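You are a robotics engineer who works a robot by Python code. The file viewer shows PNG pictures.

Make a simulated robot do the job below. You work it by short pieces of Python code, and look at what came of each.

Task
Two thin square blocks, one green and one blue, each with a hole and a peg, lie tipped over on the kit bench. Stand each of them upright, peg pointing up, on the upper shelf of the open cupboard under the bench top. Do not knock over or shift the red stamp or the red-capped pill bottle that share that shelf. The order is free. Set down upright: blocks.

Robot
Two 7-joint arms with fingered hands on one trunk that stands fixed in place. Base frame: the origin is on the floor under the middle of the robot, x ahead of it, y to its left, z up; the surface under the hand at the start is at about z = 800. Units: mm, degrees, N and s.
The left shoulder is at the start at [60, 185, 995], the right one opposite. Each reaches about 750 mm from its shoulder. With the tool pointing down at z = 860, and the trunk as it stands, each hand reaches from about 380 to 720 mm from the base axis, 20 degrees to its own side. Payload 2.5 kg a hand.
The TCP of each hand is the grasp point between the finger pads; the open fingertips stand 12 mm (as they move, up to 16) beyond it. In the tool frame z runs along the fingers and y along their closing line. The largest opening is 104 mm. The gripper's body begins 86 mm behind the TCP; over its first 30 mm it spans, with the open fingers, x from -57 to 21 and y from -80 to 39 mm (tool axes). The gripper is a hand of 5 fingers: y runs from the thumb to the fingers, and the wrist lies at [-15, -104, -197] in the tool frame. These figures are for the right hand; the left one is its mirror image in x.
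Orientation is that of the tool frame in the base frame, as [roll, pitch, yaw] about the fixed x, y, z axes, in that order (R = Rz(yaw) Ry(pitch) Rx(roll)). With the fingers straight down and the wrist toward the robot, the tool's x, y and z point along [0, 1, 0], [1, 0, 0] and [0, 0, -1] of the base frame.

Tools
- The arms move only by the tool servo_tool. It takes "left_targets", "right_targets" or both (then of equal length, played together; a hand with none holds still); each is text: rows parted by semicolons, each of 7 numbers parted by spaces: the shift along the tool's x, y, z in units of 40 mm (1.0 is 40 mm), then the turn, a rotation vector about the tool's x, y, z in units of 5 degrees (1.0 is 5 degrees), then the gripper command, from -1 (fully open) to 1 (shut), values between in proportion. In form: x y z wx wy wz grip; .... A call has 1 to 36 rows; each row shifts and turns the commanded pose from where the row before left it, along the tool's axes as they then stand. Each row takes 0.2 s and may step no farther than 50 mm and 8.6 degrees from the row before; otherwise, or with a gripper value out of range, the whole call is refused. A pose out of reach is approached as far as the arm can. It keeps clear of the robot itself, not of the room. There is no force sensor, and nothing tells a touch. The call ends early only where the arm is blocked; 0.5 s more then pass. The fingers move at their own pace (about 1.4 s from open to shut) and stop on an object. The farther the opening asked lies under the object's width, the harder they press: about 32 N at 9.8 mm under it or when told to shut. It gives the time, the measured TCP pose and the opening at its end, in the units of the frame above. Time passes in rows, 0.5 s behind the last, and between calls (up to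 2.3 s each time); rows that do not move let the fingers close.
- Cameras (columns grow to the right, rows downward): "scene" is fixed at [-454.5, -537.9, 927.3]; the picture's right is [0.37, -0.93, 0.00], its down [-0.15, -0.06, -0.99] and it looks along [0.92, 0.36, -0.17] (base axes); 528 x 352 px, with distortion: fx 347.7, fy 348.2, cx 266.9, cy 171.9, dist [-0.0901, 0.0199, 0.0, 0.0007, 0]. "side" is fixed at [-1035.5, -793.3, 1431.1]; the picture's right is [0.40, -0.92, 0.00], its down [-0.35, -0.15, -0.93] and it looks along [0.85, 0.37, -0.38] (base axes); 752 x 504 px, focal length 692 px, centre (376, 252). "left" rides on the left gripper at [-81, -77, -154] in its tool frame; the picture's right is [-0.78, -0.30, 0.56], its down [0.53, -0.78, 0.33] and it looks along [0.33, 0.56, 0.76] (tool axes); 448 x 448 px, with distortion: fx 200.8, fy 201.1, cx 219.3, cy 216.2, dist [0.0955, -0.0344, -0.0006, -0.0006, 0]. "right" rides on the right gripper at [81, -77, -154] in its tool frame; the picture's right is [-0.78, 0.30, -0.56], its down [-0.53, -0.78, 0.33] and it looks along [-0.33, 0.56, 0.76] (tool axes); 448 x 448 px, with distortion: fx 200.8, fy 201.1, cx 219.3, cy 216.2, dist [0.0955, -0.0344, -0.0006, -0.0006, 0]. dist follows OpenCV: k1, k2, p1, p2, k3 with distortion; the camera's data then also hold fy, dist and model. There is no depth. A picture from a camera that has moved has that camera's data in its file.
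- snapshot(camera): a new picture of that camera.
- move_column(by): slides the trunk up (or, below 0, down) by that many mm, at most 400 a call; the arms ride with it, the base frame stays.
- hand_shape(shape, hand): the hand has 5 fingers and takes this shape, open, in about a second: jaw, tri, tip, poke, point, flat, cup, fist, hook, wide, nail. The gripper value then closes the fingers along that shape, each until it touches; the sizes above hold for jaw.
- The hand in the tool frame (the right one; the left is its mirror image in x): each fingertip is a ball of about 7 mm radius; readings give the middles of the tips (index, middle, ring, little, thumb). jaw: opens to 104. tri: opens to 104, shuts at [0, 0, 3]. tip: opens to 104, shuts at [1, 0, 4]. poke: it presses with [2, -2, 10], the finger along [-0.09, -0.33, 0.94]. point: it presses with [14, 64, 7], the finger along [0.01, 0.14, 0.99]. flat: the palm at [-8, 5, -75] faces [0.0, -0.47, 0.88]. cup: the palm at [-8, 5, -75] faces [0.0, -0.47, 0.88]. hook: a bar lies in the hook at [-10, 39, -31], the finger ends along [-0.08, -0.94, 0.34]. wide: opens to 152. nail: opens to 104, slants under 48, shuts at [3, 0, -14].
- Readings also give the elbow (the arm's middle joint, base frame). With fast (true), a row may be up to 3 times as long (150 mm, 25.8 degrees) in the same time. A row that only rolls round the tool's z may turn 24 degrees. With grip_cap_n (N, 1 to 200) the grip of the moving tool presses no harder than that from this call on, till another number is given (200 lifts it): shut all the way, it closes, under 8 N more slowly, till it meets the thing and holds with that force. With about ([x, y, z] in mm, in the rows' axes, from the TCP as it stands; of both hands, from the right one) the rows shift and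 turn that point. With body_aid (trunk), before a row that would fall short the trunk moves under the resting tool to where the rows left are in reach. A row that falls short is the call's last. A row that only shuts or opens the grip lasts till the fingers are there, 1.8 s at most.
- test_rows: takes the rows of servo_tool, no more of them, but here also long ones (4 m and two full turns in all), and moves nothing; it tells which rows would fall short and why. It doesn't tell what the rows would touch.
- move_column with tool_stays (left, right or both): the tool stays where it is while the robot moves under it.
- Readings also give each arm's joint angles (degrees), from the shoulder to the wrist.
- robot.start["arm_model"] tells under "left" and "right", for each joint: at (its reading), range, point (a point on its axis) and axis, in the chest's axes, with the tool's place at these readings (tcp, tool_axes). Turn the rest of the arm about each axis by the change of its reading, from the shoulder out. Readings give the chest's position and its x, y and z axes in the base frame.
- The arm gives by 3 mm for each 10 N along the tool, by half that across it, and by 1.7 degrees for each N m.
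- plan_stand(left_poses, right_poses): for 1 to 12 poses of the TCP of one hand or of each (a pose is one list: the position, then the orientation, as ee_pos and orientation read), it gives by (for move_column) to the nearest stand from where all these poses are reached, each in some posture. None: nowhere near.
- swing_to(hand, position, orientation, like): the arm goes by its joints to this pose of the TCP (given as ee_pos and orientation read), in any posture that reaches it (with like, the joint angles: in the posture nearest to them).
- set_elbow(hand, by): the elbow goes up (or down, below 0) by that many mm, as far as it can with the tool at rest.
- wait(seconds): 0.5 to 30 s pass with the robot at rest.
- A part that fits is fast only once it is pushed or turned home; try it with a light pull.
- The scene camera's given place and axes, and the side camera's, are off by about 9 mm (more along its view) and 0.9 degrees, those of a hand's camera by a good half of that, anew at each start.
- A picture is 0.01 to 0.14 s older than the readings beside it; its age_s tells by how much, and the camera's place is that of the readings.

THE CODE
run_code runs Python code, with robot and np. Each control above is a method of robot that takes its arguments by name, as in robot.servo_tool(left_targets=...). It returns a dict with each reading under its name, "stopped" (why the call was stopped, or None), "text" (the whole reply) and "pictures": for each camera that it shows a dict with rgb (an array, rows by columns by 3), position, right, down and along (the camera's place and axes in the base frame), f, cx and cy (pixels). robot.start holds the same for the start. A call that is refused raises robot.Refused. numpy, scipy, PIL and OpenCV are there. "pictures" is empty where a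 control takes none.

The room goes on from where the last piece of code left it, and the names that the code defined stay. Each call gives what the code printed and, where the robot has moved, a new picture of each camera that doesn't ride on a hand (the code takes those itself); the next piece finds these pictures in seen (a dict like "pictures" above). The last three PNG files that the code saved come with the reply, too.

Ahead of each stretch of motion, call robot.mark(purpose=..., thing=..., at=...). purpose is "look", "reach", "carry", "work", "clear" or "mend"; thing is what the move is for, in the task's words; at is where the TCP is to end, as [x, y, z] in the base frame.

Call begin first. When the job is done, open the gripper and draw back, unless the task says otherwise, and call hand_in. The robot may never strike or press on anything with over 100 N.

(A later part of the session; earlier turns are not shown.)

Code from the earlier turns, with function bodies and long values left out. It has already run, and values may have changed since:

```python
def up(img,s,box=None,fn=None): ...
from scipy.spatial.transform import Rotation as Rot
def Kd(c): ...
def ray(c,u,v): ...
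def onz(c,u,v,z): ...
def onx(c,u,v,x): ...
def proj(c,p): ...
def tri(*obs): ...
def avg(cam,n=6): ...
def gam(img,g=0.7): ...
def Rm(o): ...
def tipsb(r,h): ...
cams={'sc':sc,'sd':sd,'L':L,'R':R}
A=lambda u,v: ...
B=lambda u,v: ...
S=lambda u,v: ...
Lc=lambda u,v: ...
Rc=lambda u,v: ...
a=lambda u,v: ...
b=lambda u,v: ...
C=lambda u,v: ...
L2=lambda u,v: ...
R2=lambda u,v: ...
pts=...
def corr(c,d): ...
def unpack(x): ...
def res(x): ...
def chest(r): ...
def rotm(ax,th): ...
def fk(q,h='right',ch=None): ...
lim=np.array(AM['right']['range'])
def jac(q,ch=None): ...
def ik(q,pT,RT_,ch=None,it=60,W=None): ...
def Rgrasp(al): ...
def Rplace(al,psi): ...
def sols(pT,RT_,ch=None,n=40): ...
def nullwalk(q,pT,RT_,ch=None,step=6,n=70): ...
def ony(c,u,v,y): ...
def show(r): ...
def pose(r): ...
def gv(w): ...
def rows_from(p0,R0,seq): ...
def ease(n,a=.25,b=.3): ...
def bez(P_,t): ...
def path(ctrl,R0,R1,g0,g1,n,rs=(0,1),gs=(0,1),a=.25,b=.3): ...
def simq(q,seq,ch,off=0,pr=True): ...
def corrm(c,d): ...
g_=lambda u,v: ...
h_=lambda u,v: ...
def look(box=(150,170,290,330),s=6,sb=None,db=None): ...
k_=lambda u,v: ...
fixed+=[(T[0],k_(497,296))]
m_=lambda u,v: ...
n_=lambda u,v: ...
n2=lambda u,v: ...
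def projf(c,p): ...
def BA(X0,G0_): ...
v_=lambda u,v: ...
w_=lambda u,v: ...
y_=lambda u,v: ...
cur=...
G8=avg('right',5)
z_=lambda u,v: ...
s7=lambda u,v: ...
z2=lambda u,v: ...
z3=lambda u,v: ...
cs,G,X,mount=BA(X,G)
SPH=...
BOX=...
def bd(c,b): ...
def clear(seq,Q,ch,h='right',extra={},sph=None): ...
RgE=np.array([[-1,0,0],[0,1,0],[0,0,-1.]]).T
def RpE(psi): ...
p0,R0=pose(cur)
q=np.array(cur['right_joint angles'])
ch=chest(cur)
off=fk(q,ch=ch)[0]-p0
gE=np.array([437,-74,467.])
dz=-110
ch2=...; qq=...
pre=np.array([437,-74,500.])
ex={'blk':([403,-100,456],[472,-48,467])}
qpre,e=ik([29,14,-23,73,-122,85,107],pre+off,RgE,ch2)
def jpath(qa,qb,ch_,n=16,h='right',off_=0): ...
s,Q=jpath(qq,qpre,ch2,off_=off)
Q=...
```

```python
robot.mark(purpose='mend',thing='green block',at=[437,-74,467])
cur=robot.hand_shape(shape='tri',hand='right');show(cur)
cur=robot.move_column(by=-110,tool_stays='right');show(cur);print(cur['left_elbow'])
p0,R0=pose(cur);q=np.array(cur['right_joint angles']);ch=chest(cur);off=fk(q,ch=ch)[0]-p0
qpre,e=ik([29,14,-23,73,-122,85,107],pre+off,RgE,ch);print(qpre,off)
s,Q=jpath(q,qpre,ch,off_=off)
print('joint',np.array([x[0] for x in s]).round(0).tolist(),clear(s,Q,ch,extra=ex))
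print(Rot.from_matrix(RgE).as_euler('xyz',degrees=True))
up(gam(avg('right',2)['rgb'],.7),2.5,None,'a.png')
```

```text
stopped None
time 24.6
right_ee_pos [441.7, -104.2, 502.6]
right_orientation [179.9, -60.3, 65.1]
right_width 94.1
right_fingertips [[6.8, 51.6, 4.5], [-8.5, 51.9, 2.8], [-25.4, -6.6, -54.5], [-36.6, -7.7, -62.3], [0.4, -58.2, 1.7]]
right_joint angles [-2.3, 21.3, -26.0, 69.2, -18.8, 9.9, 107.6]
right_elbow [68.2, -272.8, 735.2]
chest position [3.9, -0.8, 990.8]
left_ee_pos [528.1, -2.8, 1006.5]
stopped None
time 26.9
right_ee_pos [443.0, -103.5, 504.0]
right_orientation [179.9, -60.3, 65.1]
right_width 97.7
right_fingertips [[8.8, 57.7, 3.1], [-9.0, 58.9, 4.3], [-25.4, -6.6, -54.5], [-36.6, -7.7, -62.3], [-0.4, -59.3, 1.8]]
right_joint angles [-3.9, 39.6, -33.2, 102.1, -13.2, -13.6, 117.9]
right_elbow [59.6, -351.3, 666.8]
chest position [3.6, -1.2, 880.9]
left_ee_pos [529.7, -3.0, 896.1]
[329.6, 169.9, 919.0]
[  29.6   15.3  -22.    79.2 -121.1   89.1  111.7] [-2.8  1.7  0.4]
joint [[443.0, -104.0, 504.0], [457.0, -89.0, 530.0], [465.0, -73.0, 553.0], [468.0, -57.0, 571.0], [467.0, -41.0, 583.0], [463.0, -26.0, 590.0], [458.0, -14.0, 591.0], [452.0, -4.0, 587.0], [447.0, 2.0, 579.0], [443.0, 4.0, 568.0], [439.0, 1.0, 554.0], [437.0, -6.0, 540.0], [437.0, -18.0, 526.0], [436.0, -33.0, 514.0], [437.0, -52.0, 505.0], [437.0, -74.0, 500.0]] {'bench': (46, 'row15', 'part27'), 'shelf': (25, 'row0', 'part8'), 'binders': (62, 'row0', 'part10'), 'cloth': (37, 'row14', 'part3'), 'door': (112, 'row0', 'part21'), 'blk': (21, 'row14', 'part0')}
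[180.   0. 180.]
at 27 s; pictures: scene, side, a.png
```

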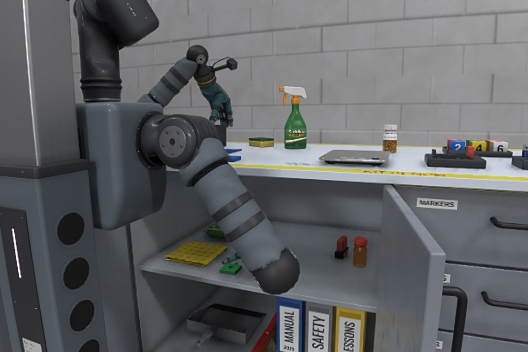

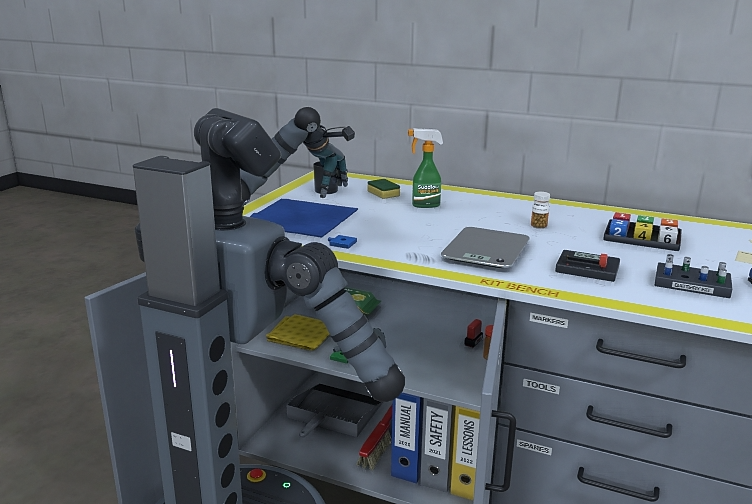

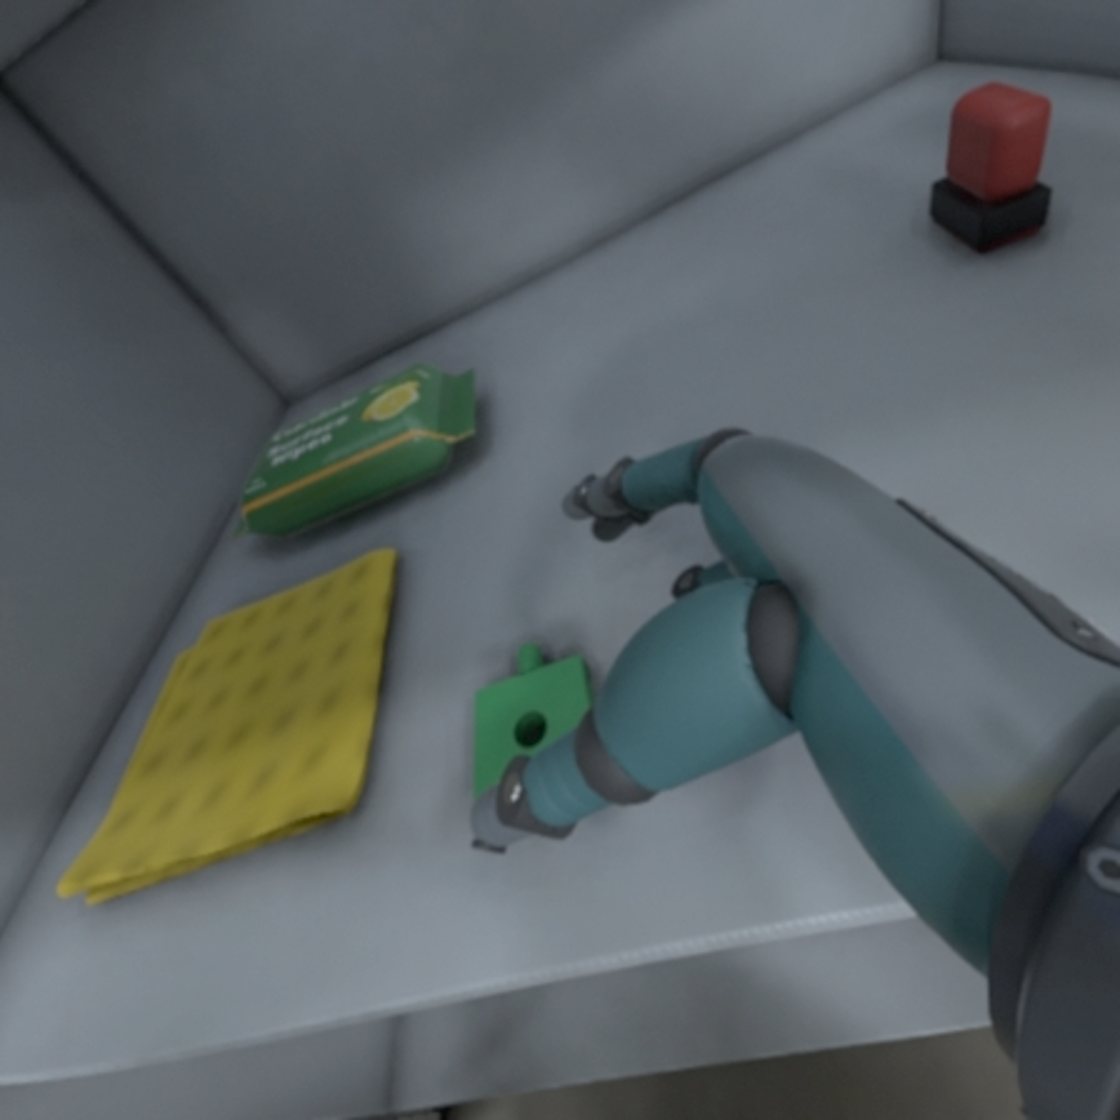

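```python
cur=robot.swing_to(hand='right',position=[437.5,-74,500],orientation=[180,0,180],like=[float(x) for x in qpre.round(1)]);show(cur)
G9,_,_=look(box=(130,170,290,340));rG9=cur
print(tipsb(cur,'right'))
```

```text
stopped None
time 32.3
right_ee_pos [436.3, -74.0, 500.1]
right_orientation [179.9, -0.2, 179.9]
right_width 97.7
right_fingertips [[8.8, 57.7, 3.1], [-9.0, 58.9, 4.3], [-25.4, -6.6, -54.5], [-36.6, -7.7, -62.3], [-0.4, -59.3, 1.8]]
right_joint angles [30.2, 16.1, -22.9, 79.6, -120.1, 88.8, 112.5]
right_elbow [207.2, -249.5, 664.1]
chest position [3.6, -0.3, 879.6]
left_ee_pos [530.3, -2.0, 895.3]
crop origins 201 226 314 312
[[ 427.6  -16.3  497.1]
 [ 445.4  -15.1  495.9]
 [ 461.9  -80.7  554.5]
 [ 473.1  -81.9  562.3]
 [ 436.6 -133.3  498.2]]
at 34 s; pictures: scene, side, a.png, b.png
```

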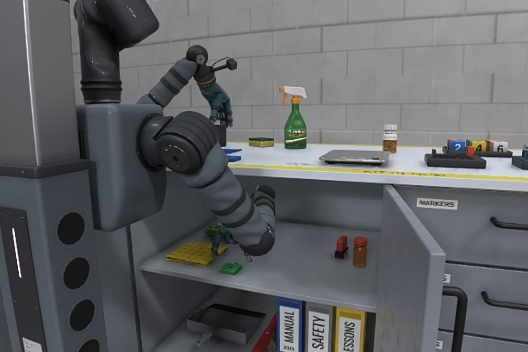

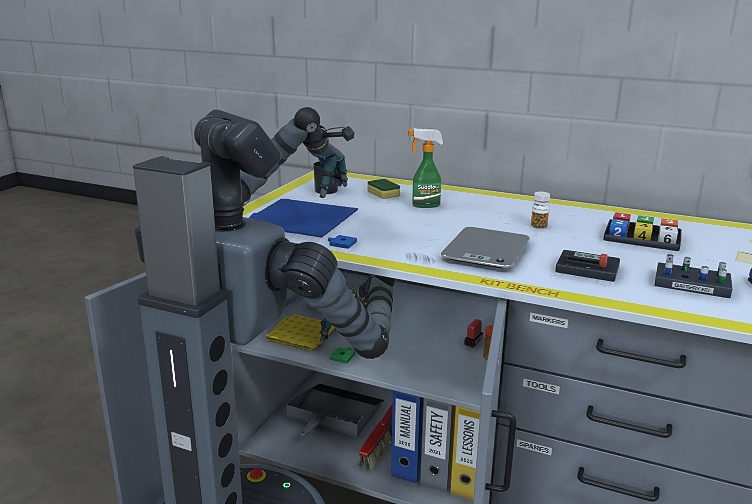

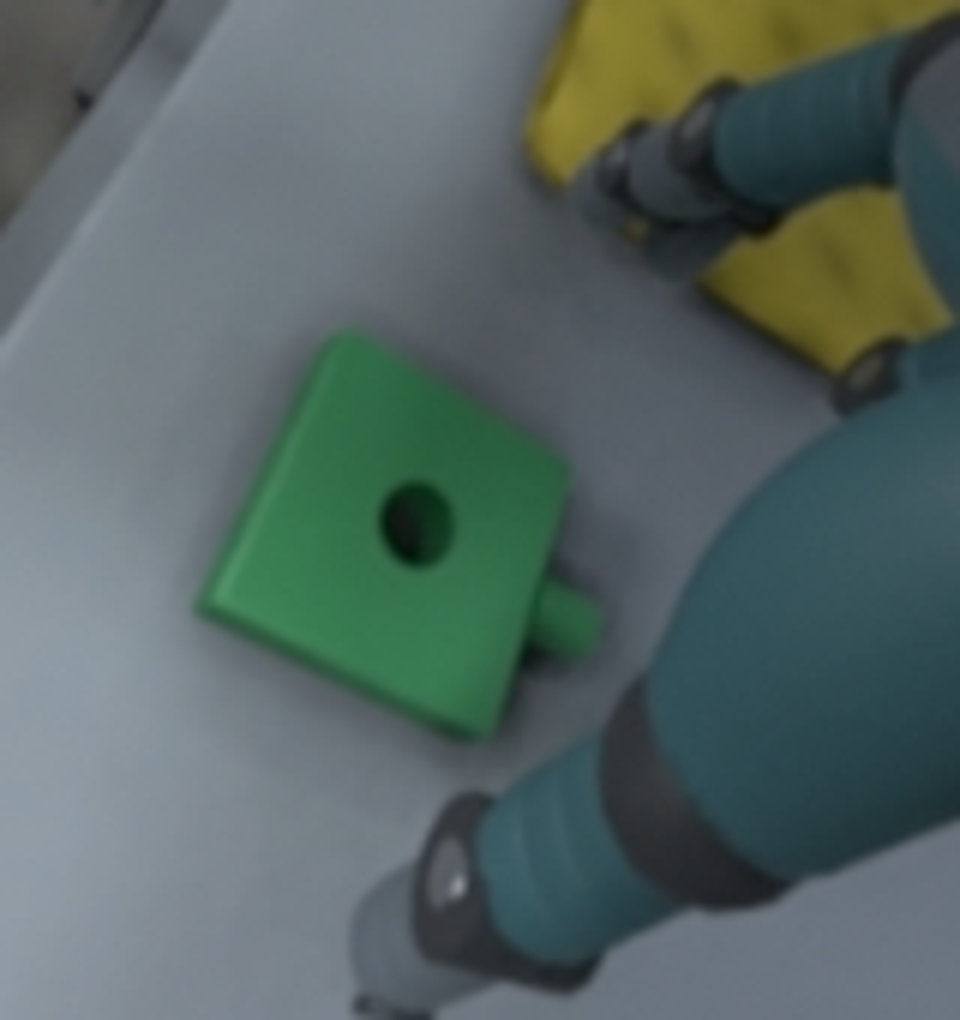

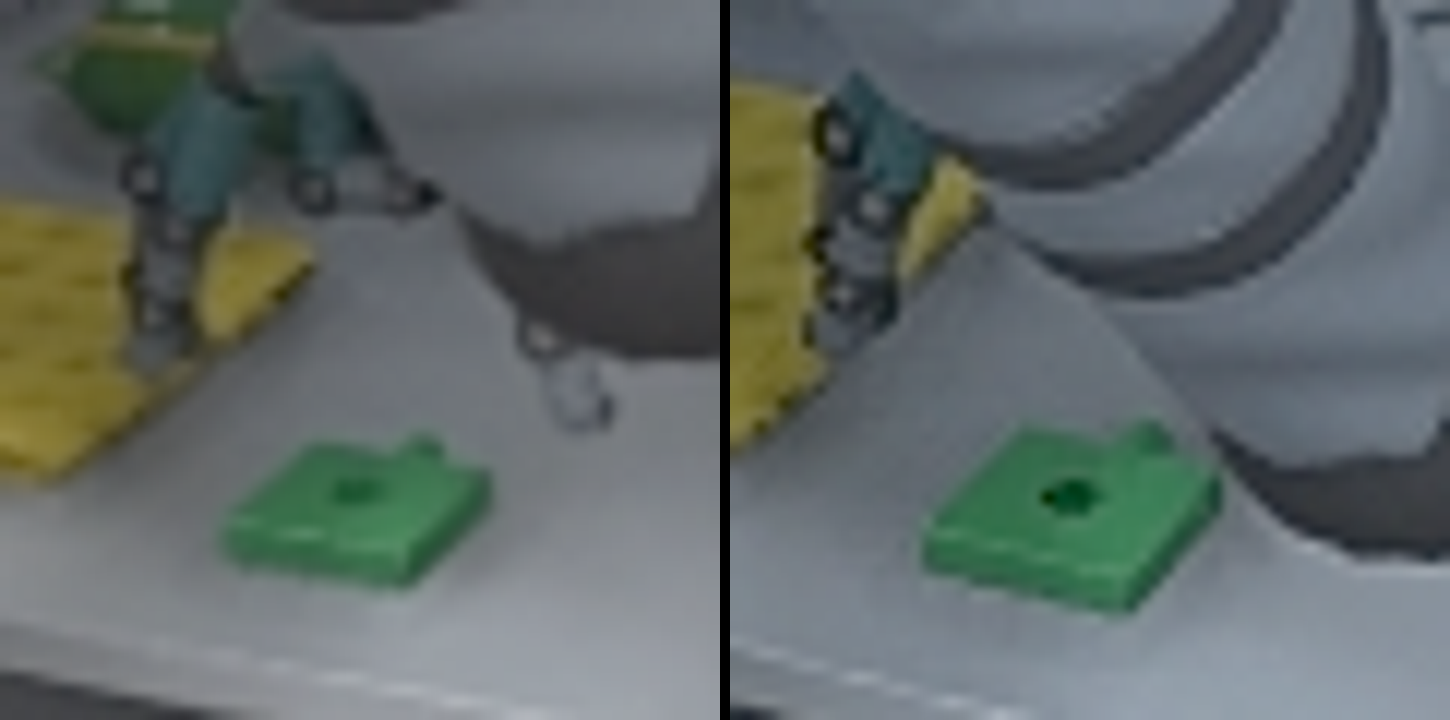

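```python
cams['G9']=G9
t_=lambda u,v:('G9',130+u/6,170+v/6);s9=lambda u,v:('sc',201+u/12,226+v/12);d9=lambda u,v:('sd',314+(u-730)/12,312+v/12)
pts['h1'][0].extend([t_(573,466),d9(1024,424)]);pts['h2'][0].append(t_(353,327));pts['h3'][0].extend([t_(212,601),d9(1130,572)]);pts['hh'][0].extend([t_(417,524),d9(1070,496)])
pts['h4']=([t_(495,738),s9(493,470),d9(1224,472)],{2:('zh',0)})
pts['h3l'][0].append(t_(193,606))
T=tipsb(cur,'right');fixed+=[(T[4],s9(578,402)),(T[4],t_(398,945))]
cs,G,X,mount=BA(X,G)
for n in ['h1','h2','h3','h4','hh','h2l','h3l']:print(n,X[n])
print([(o[0],(proj(cs[o[0]],p)[0]-o[1:]).round(1).tolist()) for p,o in fixed[-2:]])
# thickness from the close view on the bench
c2=cs['G2']
for top,low in[((443,292),(386,293)),((334,603),(269,595))]:
    pt_=onz(c2,150+top[0]/6,170+top[1]/6,811.4);o,r_=ray(c2,150+low[0]/6,170+low[1]/6);t=((pt_-o)[:2]@r_[:2])/(r_[:2]@r_[:2]);print(pt_,o+t*r_)
```

```text
248 563 [[-7.02, -1.82, -3.2, -0.01, 0.77, 0.77], [2.73, 2.8, -4.3, 0.07, 0.24, -0.35], [5.16, -2.55, 4.73, -0.21, 0.13, -0.49], [-3.38, 2.75, 6.62, 0.41, -0.13, 0.42], [0.36, -0.03, 0.08, 0.06, 0.06, 0.01], [0.14, 0.06, 0.1, -0.02, 0.0, -0.04], [0.14, 0.01, -0.35, -0.0, 0.04, 0.01], [-0.5, 0.36, 0.23, 0.03, -0.08, -0.04], [-0.39, -0.69, -0.12, 0.0, -0.04, 0.06], [-0.01, 0.82, 0.16, -0.06, 0.03, 0.13], [0.11, -0.41, 0.19, 0.05, -0.03, -0.06]]
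{'zb': (811.5, 0.5), 'zt': (800.0, 0.5), 'xd': (322.2, 2.9), 'xs': (362.2, 0.8), 'yl': (224.4, 1.5), 'zs': (455.3, 1.0), 'xb': (947.9, 2.9), 'zd': (774.2, 1.6), 'xe': (304.6, 0.8), 'zu': (780.6, 0.8), 'xw': (339.8, 2.0), 'yaw': (-0.4, 0.1), 'zh': (465.4, 1.3)}
bh sc [-1.2  0.3]
e1 R [ 0.3 -1.2]
e4 sd [ 0.1 -1.7]
wl1 sc [ 1.1 -0.1]
h1 [456.5 -47.8 465.4]
h2 [406.1 -47.6 465.1]
h3 [405.3 -99.5 465.6]
h4 [458.  -98.5 465.4]
hh [431.3 -73.3 465.6]
h2l [405.4 -48.3 455.2]
h3l [405.8 -99.1 455.5]
[('sc', [0.0, -0.0]), ('G9', [1.6, -0.5])]
[ 425.4 -199.1  811.4] [ 425.5 -199.1  801.2]
[ 374.9 -199.5  811.4] [ 374.9 -199.5  801.1]
at 34 s; pictures: none, as the robot has not moved
```

```python
p0,R0=pose(cur);tgt=np.array([439.3,-73.4,465.8])
seq=path([p0,tgt+[0,0,20],tgt],R0,RgE,-1,gv(66),7,gs=(0,.6),a=.25,b=.6)
cur=robot.servo_tool(right_targets=rows_from(p0,R0,seq));show(cur)
print(tipsb(cur,'right'))
G10,_,_=look();rG10=cur
```

```text
stopped None
time 38.0
right_ee_pos [440.3, -73.4, 468.4]
right_orientation [180.0, 0.1, -180.0]
right_width 66.1
right_fingertips [[9.0, 40.3, 4.3], [-9.4, 38.8, 4.1], [-25.4, -6.6, -54.5], [-36.6, -7.7, -62.3], [-0.3, -41.2, 2.6]]
right_joint angles [29.6, 15.0, -24.1, 73.0, -120.7, 83.8, 107.4]
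right_elbow [205.2, -247.6, 660.2]
chest position [3.2, -0.2, 879.8]
left_ee_pos [529.8, -2.2, 895.8]
[[ 431.3  -33.1  464.1]
 [ 449.7  -34.6  464.3]
 [ 465.6  -80.   522.9]
 [ 476.8  -81.1  530.8]
 [ 440.6 -114.6  465.8]]
crop origins 202 235 314 321
at 38 s; pictures: scene, side, a.png, b.png
```

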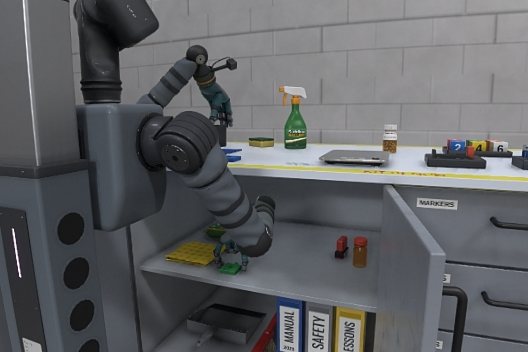

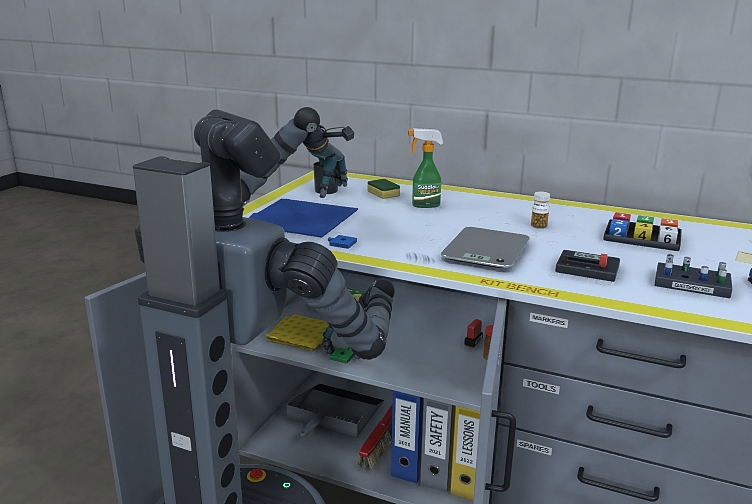

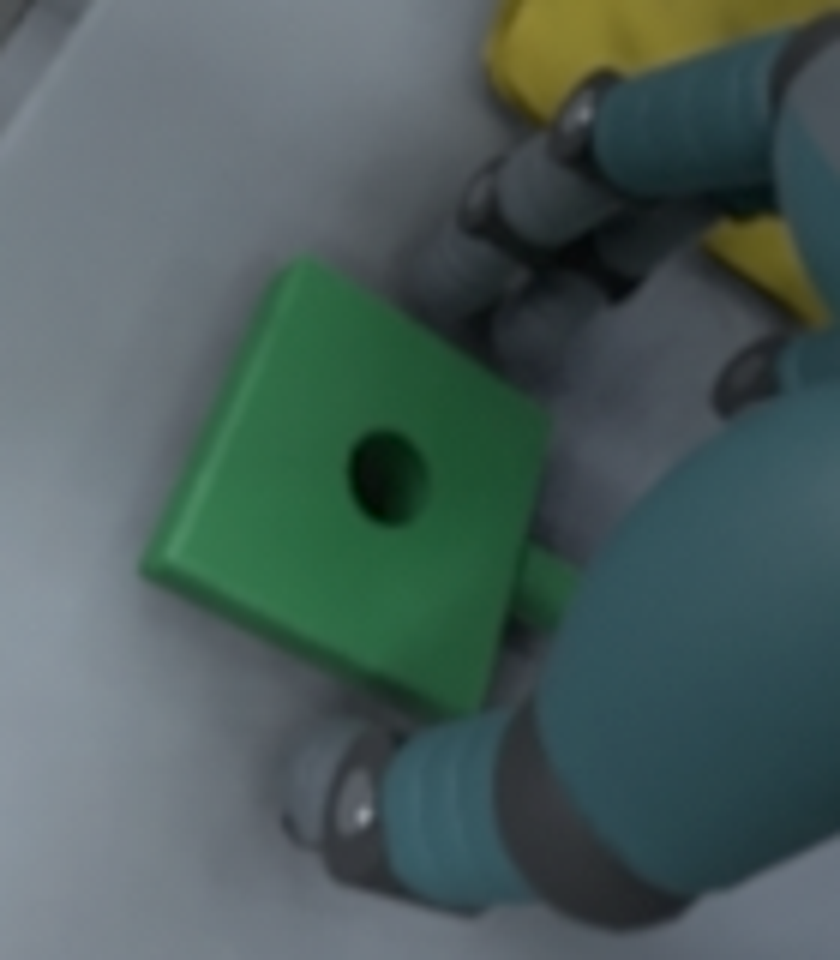

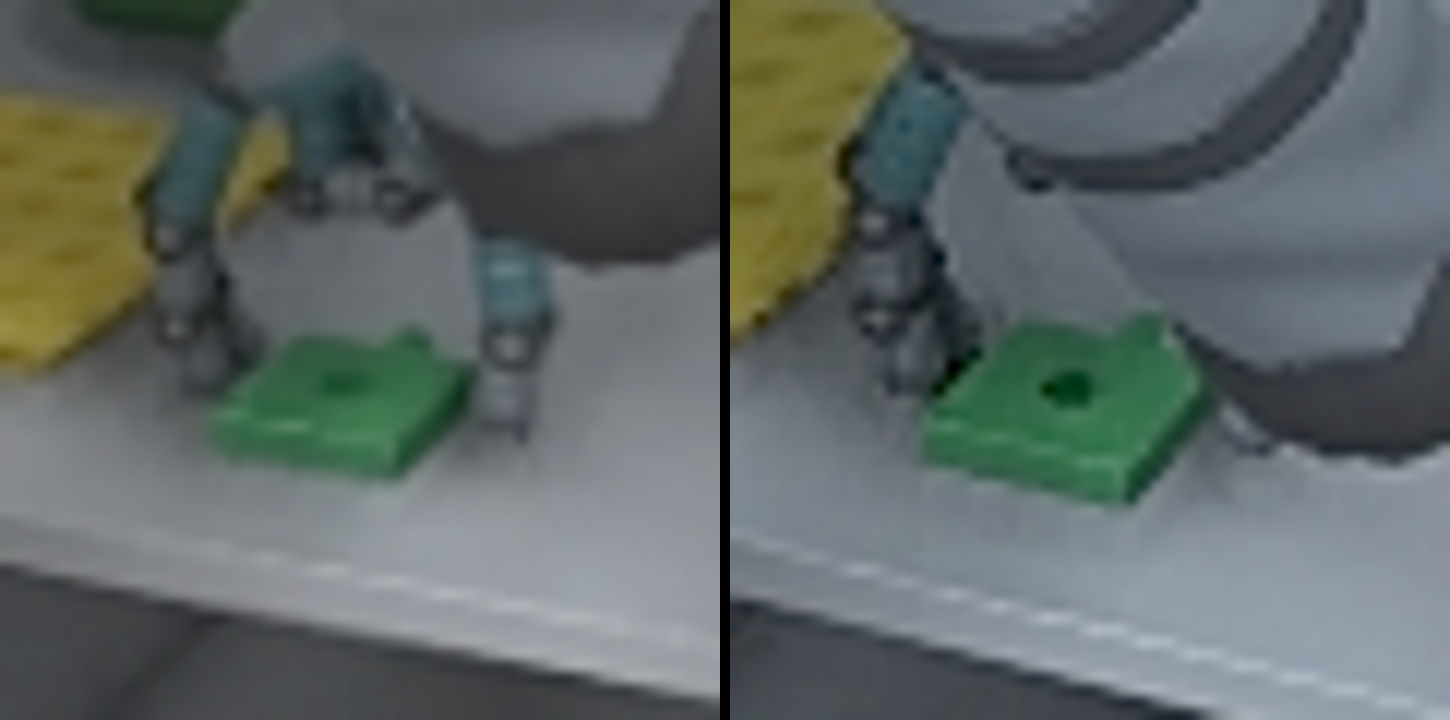

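```python
for r_ in(rG9,rG10):
    p,Rr,_,_=fk(r_['right_joint angles'],ch=chest(r_));print(p,np.array(r_['right_ee_pos']),Rot.from_matrix(Rr).as_euler('xyz',degrees=True))
cams['G10']=G10
u_=lambda u,v:('G10',150+u/6,170+v/6)
for n,o in[('h1',u_(554,417)),('h2',u_(308,251)),('h3',u_(168,561)),('hh',u_(389,478)),('h3l',u_(137,569))]:pts[n][0].append(o)
cs,G,X,mount=BA(X,G)
print(G10['position'],cs['G10']['position'],cs['G9']['position'])
T=tipsb(cur,'right')
print((proj(cs['sc'],T[[0,1,4]])-[202,235])*12,(proj(cs['G10'],T[[0,1,4]])-[150,170])*6)
print('nail',tri((cs['sc'],202+521/12,235+441/12),(cs['G10'],150+290/6,170+832/6)))
S10=avg('scene',10);up(gam(S10['rgb'],.6),24,(210,252,254,280),'a.png')
```

```text
[434.5 -72.5 502. ] [436.3 -74.  500.1] [-179.9   -0.   180. ]
[437.5 -71.5 469.4] [440.3 -73.4 468.4] [-179.9    0.3  179.9]
252 579 [[-7.14, -1.81, -2.84, -0.0, 0.77, 0.78], [2.58, 2.93, -3.72, 0.07, 0.24, -0.34], [5.19, -2.58, 4.81, -0.2, 0.13, -0.48], [-3.59, 2.6, 6.82, 0.41, -0.12, 0.43], [0.39, 0.01, 0.04, 0.06, 0.06, 0.01], [0.26, 0.09, 0.05, -0.03, 0.01, -0.04], [0.28, 0.05, -0.35, -0.0, 0.06, 0.01], [-0.44, 0.39, 0.26, 0.03, -0.08, -0.03], [-0.39, -0.71, -0.12, 0.01, -0.04, 0.06], [-0.01, 0.72, 0.13, -0.05, 0.03, 0.13], [0.45, -0.25, 0.13, 0.04, 0.01, -0.06], [-0.71, -0.17, 0.18, 0.01, -0.07, 0.01]]
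{'zb': (811.5, 0.5), 'zt': (800.0, 0.5), 'xd': (322.4, 2.9), 'xs': (362.5, 0.7), 'yl': (224.5, 1.5), 'zs': (455.4, 1.0), 'xb': (948.1, 2.8), 'zd': (774.2, 1.6), 'xe': (304.9, 0.8), 'zu': (780.7, 0.8), 'xw': (340.1, 2.0), 'yaw': (-0.4, 0.1), 'zh': (465.5, 1.2)}
bh sc [-1.2  0.3]
e1 R [ 0.3 -1.2]
e4 sd [ 0.1 -1.7]
wl1 sc [ 1.2 -0.1]
[ 359.7 -150.3  622.4] [ 360.  -149.6  613.9] [ 357.9 -150.3  646.6]
[[206.8 371.6]
 [245.  343.4]
 [508.  397.4]] [[453.6 270.1]
 [534.2 333.4]
 [345.4 789.5]]
nail (array([ 440.1, -119.1,  454.8]), [0.8, 0.8])
at 38 s; pictures: a.png
```

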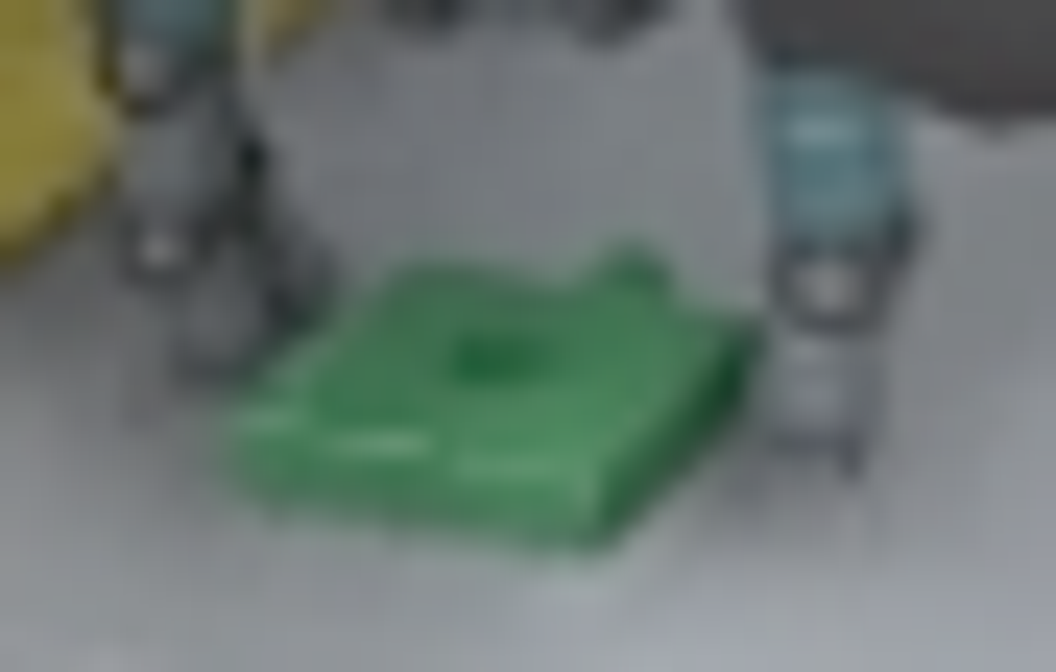

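```python
cur=robot.servo_tool(right_targets='0 0 0 0 0 0 1; 0 0 0 0 0 0 1; 0 0 0 0 0 0 1',grip_cap_n=6);show(cur)
print(tipsb(cur,'right'))
G11,_,_=look();rG11=cur
```

```text
stopped None
time 39.3
right_ee_pos [440.4, -73.4, 468.5]
right_orientation [-179.9, 0.2, -180.0]
right_width 48.3
right_fingertips [[9.1, 28.9, 4.6], [-8.3, 28.1, 4.3], [-24.8, -7.6, -56.6], [-36.6, -7.7, -62.3], [0.6, -36.1, 2.9]]
right_joint angles [29.7, 15.0, -24.2, 73.1, -120.9, 83.8, 107.5]
right_elbow [205.2, -247.6, 660.2]
chest position [3.2, -0.2, 879.8]
left_ee_pos [530.0, -2.1, 895.6]
[[ 431.3  -44.5  463.8]
 [ 448.7  -45.3  464.2]
 [ 465.   -80.9  525.2]
 [ 476.8  -81.   530.9]
 [ 439.8 -109.5  465.7]]
crop origins 202 235 314 321
at 39 s; pictures: scene, side, a.png, b.png
```

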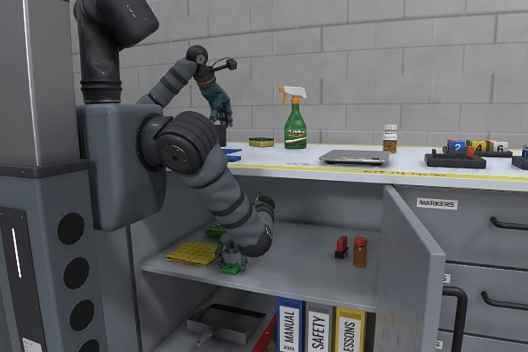

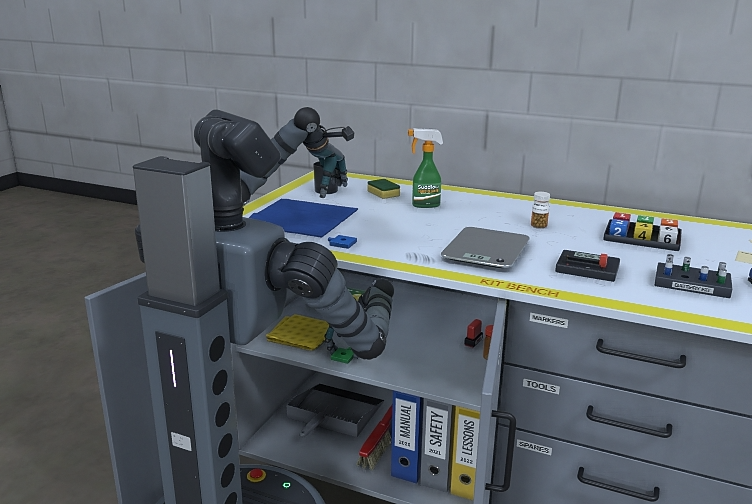

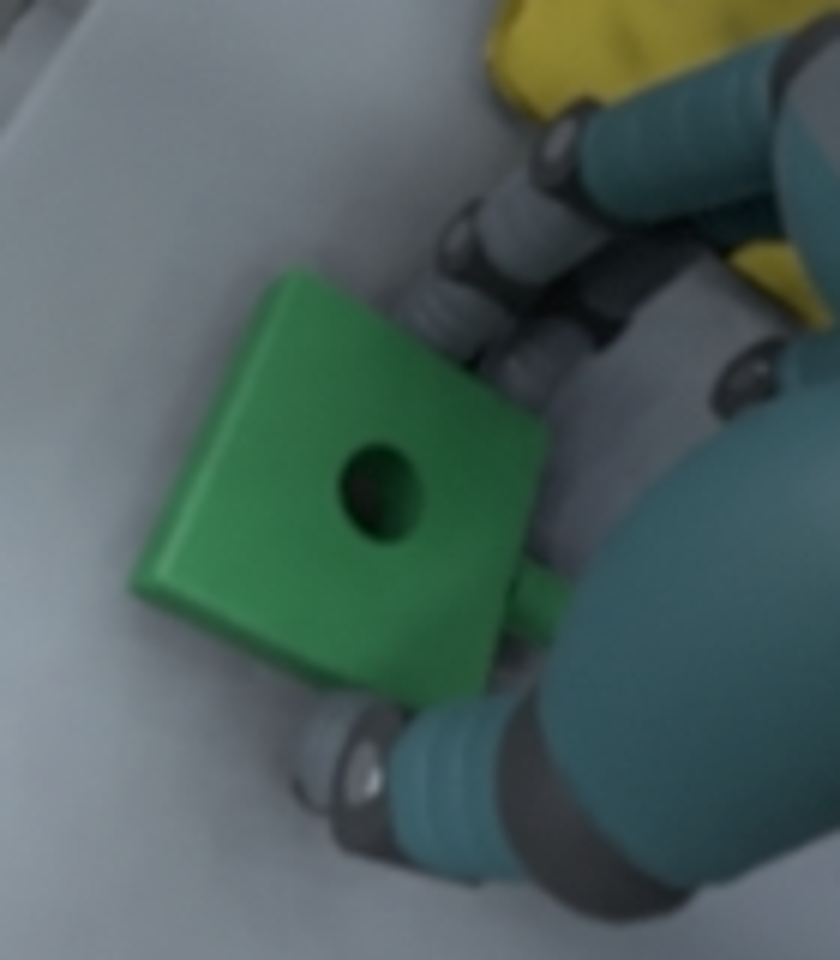

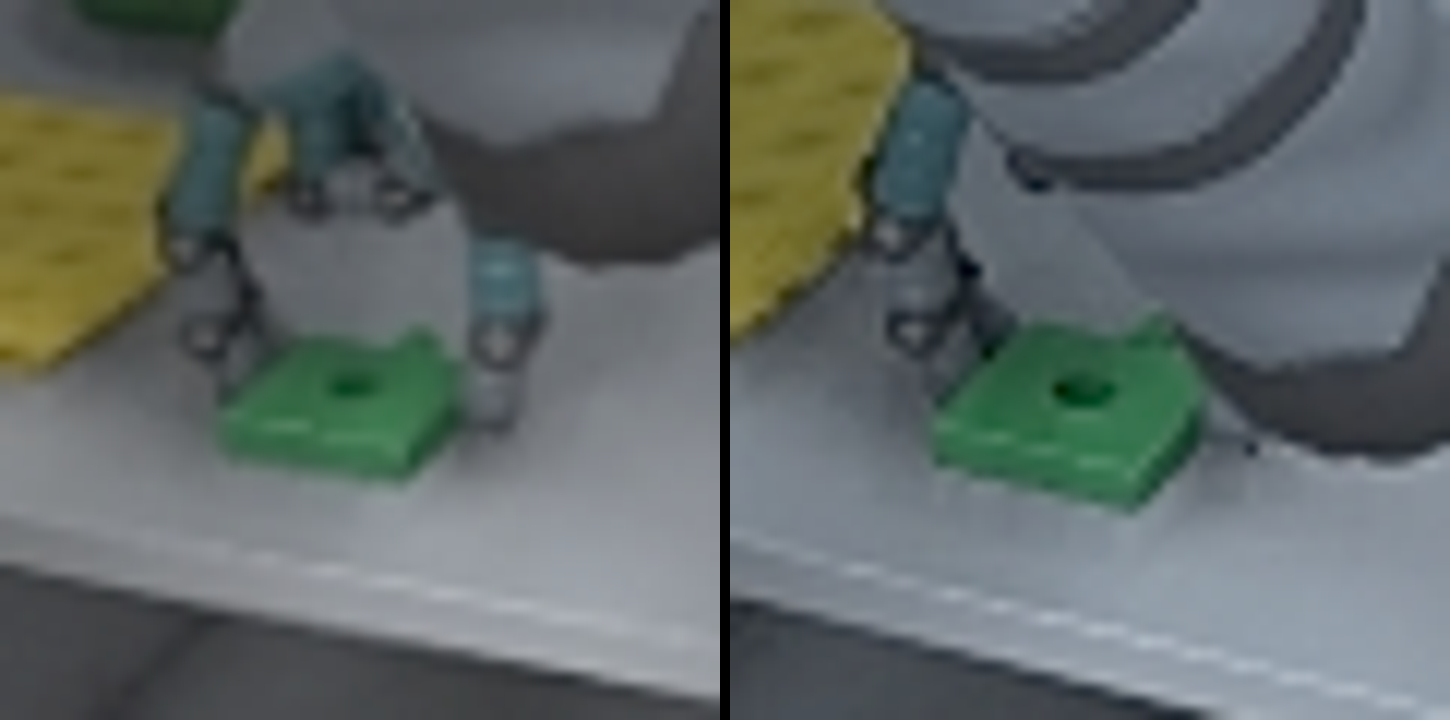

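```python
p0,R0=pose(cur);q=np.array(cur['right_joint angles']);ch=chest(cur);off=fk(q,ch=ch)[0]-p0
BOX['shelf']=([361,-520,440],[940,220,455.5])
pg,Rg11=pose(rG11)
Bc=np.array([[431.4+i*25.7,-77+j*25.7,460.5+k*5.15] for i in(-1,1) for j in(-1,1) for k in(-1,1)]);Bt=(Bc-pg)@Rg11
hov=np.array([450,-195,501.]);RP=RpE(8)
seq=path([p0,p0+[0,0,55],[450,-190,535],hov],R0,RP,1,1,19,rs=(.08,.92),a=.2,b=.2)
Q=simq(q,seq,ch,off);print(clear(seq,Q,ch));print([round(float((p+Bt@Rr.T)[:,2].min()-455.4)) for p,Rr,g in seq])
rows=rows_from(p0,R0,seq)
t=robot.test_rows(right_targets=rows_from(p0,R0,seq+[(hov-[0,0,14],RP,1)]));print(t['text'])
```

```text
[440. -73. 471.] [  30.   15.  -24.   73. -121.   84.  108.] elb [ 207. -246.  661.] wr [ 453. -176.  670.] 0.0
[440. -74. 476.] [  30.   15.  -24.   74. -120.   85.  108.] elb [ 207. -247.  662.] wr [ 453. -177.  675.] 0.0
[441. -77. 484.] [  29.   16.  -23.   78. -121.   85.  109.] elb [ 201. -252.  660.] wr [ 446. -180.  683.] 0.0
[441. -82. 492.] [  24.   19.  -22.   86. -121.   82.  107.] elb [ 183. -264.  653.] wr [ 424. -186.  689.] 0.0
[442. -88. 499.] [  20.   21.  -21.   93. -122.   78.  105.] elb [ 165. -275.  648.] wr [ 403. -194.  692.] 0.0
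[442. -96. 504.] [  16.   23.  -19.   98. -122.   73.  101.] elb [ 145. -285.  644.] wr [ 383. -204.  692.] 0.0
[ 443. -104.  509.] [  11.   25.  -17.  102. -122.   68.   97.] elb [ 125. -294.  642.] wr [ 364. -214.  688.] 0.0
[ 444. -112.  513.] [   6.   27.  -14.  105. -120.   63.   91.] elb [ 105. -302.  641.] wr [ 346. -225.  681.] 0.0
[ 444. -121.  516.] [   1.   28.  -12.  107. -118.   56.   83.] elb [  85. -308.  641.] wr [ 329. -236.  671.] 0.0
[ 445. -131.  518.] [  -3.   29.  -10.  107. -114.   50.   74.] elb [  67. -312.  642.] wr [ 314. -247.  658.] 0.0
[ 446. -140.  519.] [  -7.   30.   -8.  107. -107.   44.   62.] elb [  51. -315.  644.] wr [ 301. -259.  643.] 0.0
[ 447. -149.  520.] [-10.  30.  -6. 105. -97.  40.  47.] elb [  38. -315.  645.] wr [ 289. -270.  626.] 0.0
[ 447. -159.  520.] [-12.  28.  -3. 101. -85.  39.  29.] elb [  28. -308.  642.] wr [ 280. -282.  607.] 0.0
[ 448. -168.  519.] [-13.  24.   1.  96. -76.  43.  12.] elb [  23. -293.  636.] wr [ 273. -293.  585.] 0.0
[ 449. -178.  517.] [-13.  20.   5.  90. -68.  49.  -3.] elb [  23. -277.  629.] wr [ 269. -304.  562.] 0.0
[ 449. -186.  513.] [-11.  17.   8.  82. -63.  56. -16.] elb [  31. -264.  623.] wr [ 267. -315.  537.] 0.0
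[ 450. -192.  508.] [ -9.  16.  10.  78. -61.  60. -21.] elb [  38. -262.  622.] wr [ 267. -321.  524.] 0.0
[ 450. -194.  504.] [ -9.  16.  10.  76. -60.  61. -22.] elb [  41. -262.  622.] wr [ 267. -324.  520.] 0.0
[ 450. -195.  501.] [ -8.  16.  10.  75. -60.  61. -23.] elb [  42. -261.  621.] wr [ 267. -324.  517.] 0.0
{'bench': (52, 'row4', 'part27'), 'shelf': (5, 'row0', 'part0'), 'binders': (27, 'row16', 'part14'), 'cloth': (33, 'row0', 'part3')}
[3, 8, 14, 18, 21, 23, 25, 26, 26, 27, 27, 27, 27, 26, 25, 22, 18, 13, 11]
every row is in reach
right fingertips at the last pose, as now bent (base frame): [[450.0, -166.0, 475.0], [450.0, -166.0, 493.0], [396.0, -210.0, 509.0], [390.0, -212.0, 520.0], [458.0, -230.0, 484.0]]
at 39 s; pictures: scene, side
```

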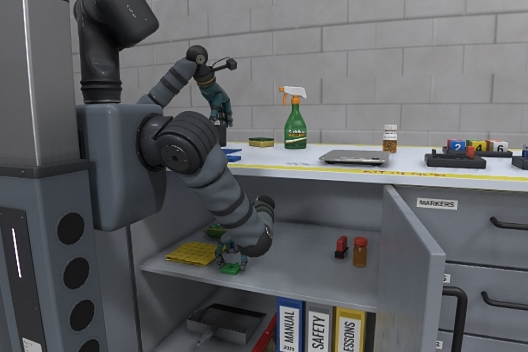

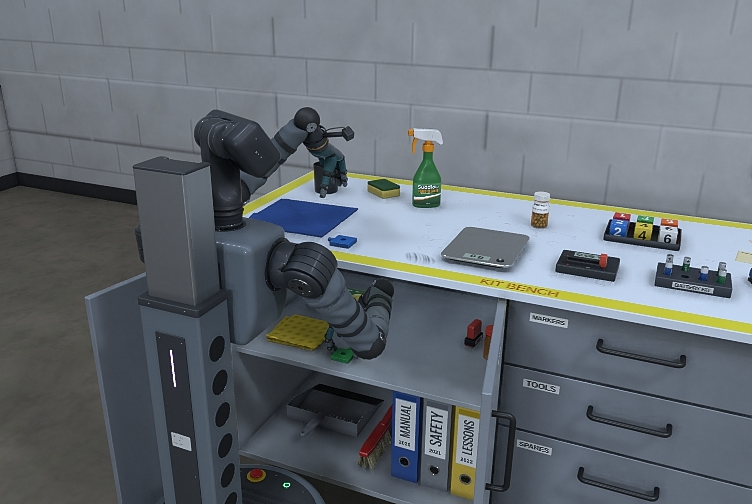

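```python
robot.mark(purpose='mend',thing='green block',at=[450,-195,490])
cur=robot.servo_tool(right_targets=rows);show(cur)
print(tipsb(cur,'right'))
G12,S12,D12=look();rG12=cur;up(gam(G12['rgb'],.7),2.5,None,'c.png')
```

```text
stopped None
time 43.4
right_ee_pos [451.0, -195.9, 498.7]
right_orientation [97.4, 89.8, 105.4]
right_width 46.4
right_fingertips [[7.8, 27.6, 3.3], [-8.3, 28.1, 4.3], [-24.4, -4.7, -63.7], [-37.1, -6.2, -69.8], [-0.1, -33.5, 2.8]]
right_joint angles [-7.7, 15.0, 10.8, 73.9, -61.4, 62.3, -23.1]
right_elbow [45.3, -258.8, 622.2]
chest position [2.6, -0.2, 880.1]
left_ee_pos [530.0, -2.5, 895.6]
[[ 450.4 -168.1  491. ]
 [ 451.4 -167.5  507.1]
 [ 388.6 -209.5  523.1]
 [ 382.8 -211.9  535.8]
 [ 458.4 -228.7  498.7]]
crop origins 240 230 357 319
at 43 s; pictures: scene, side, a.png, b.png, c.png
```

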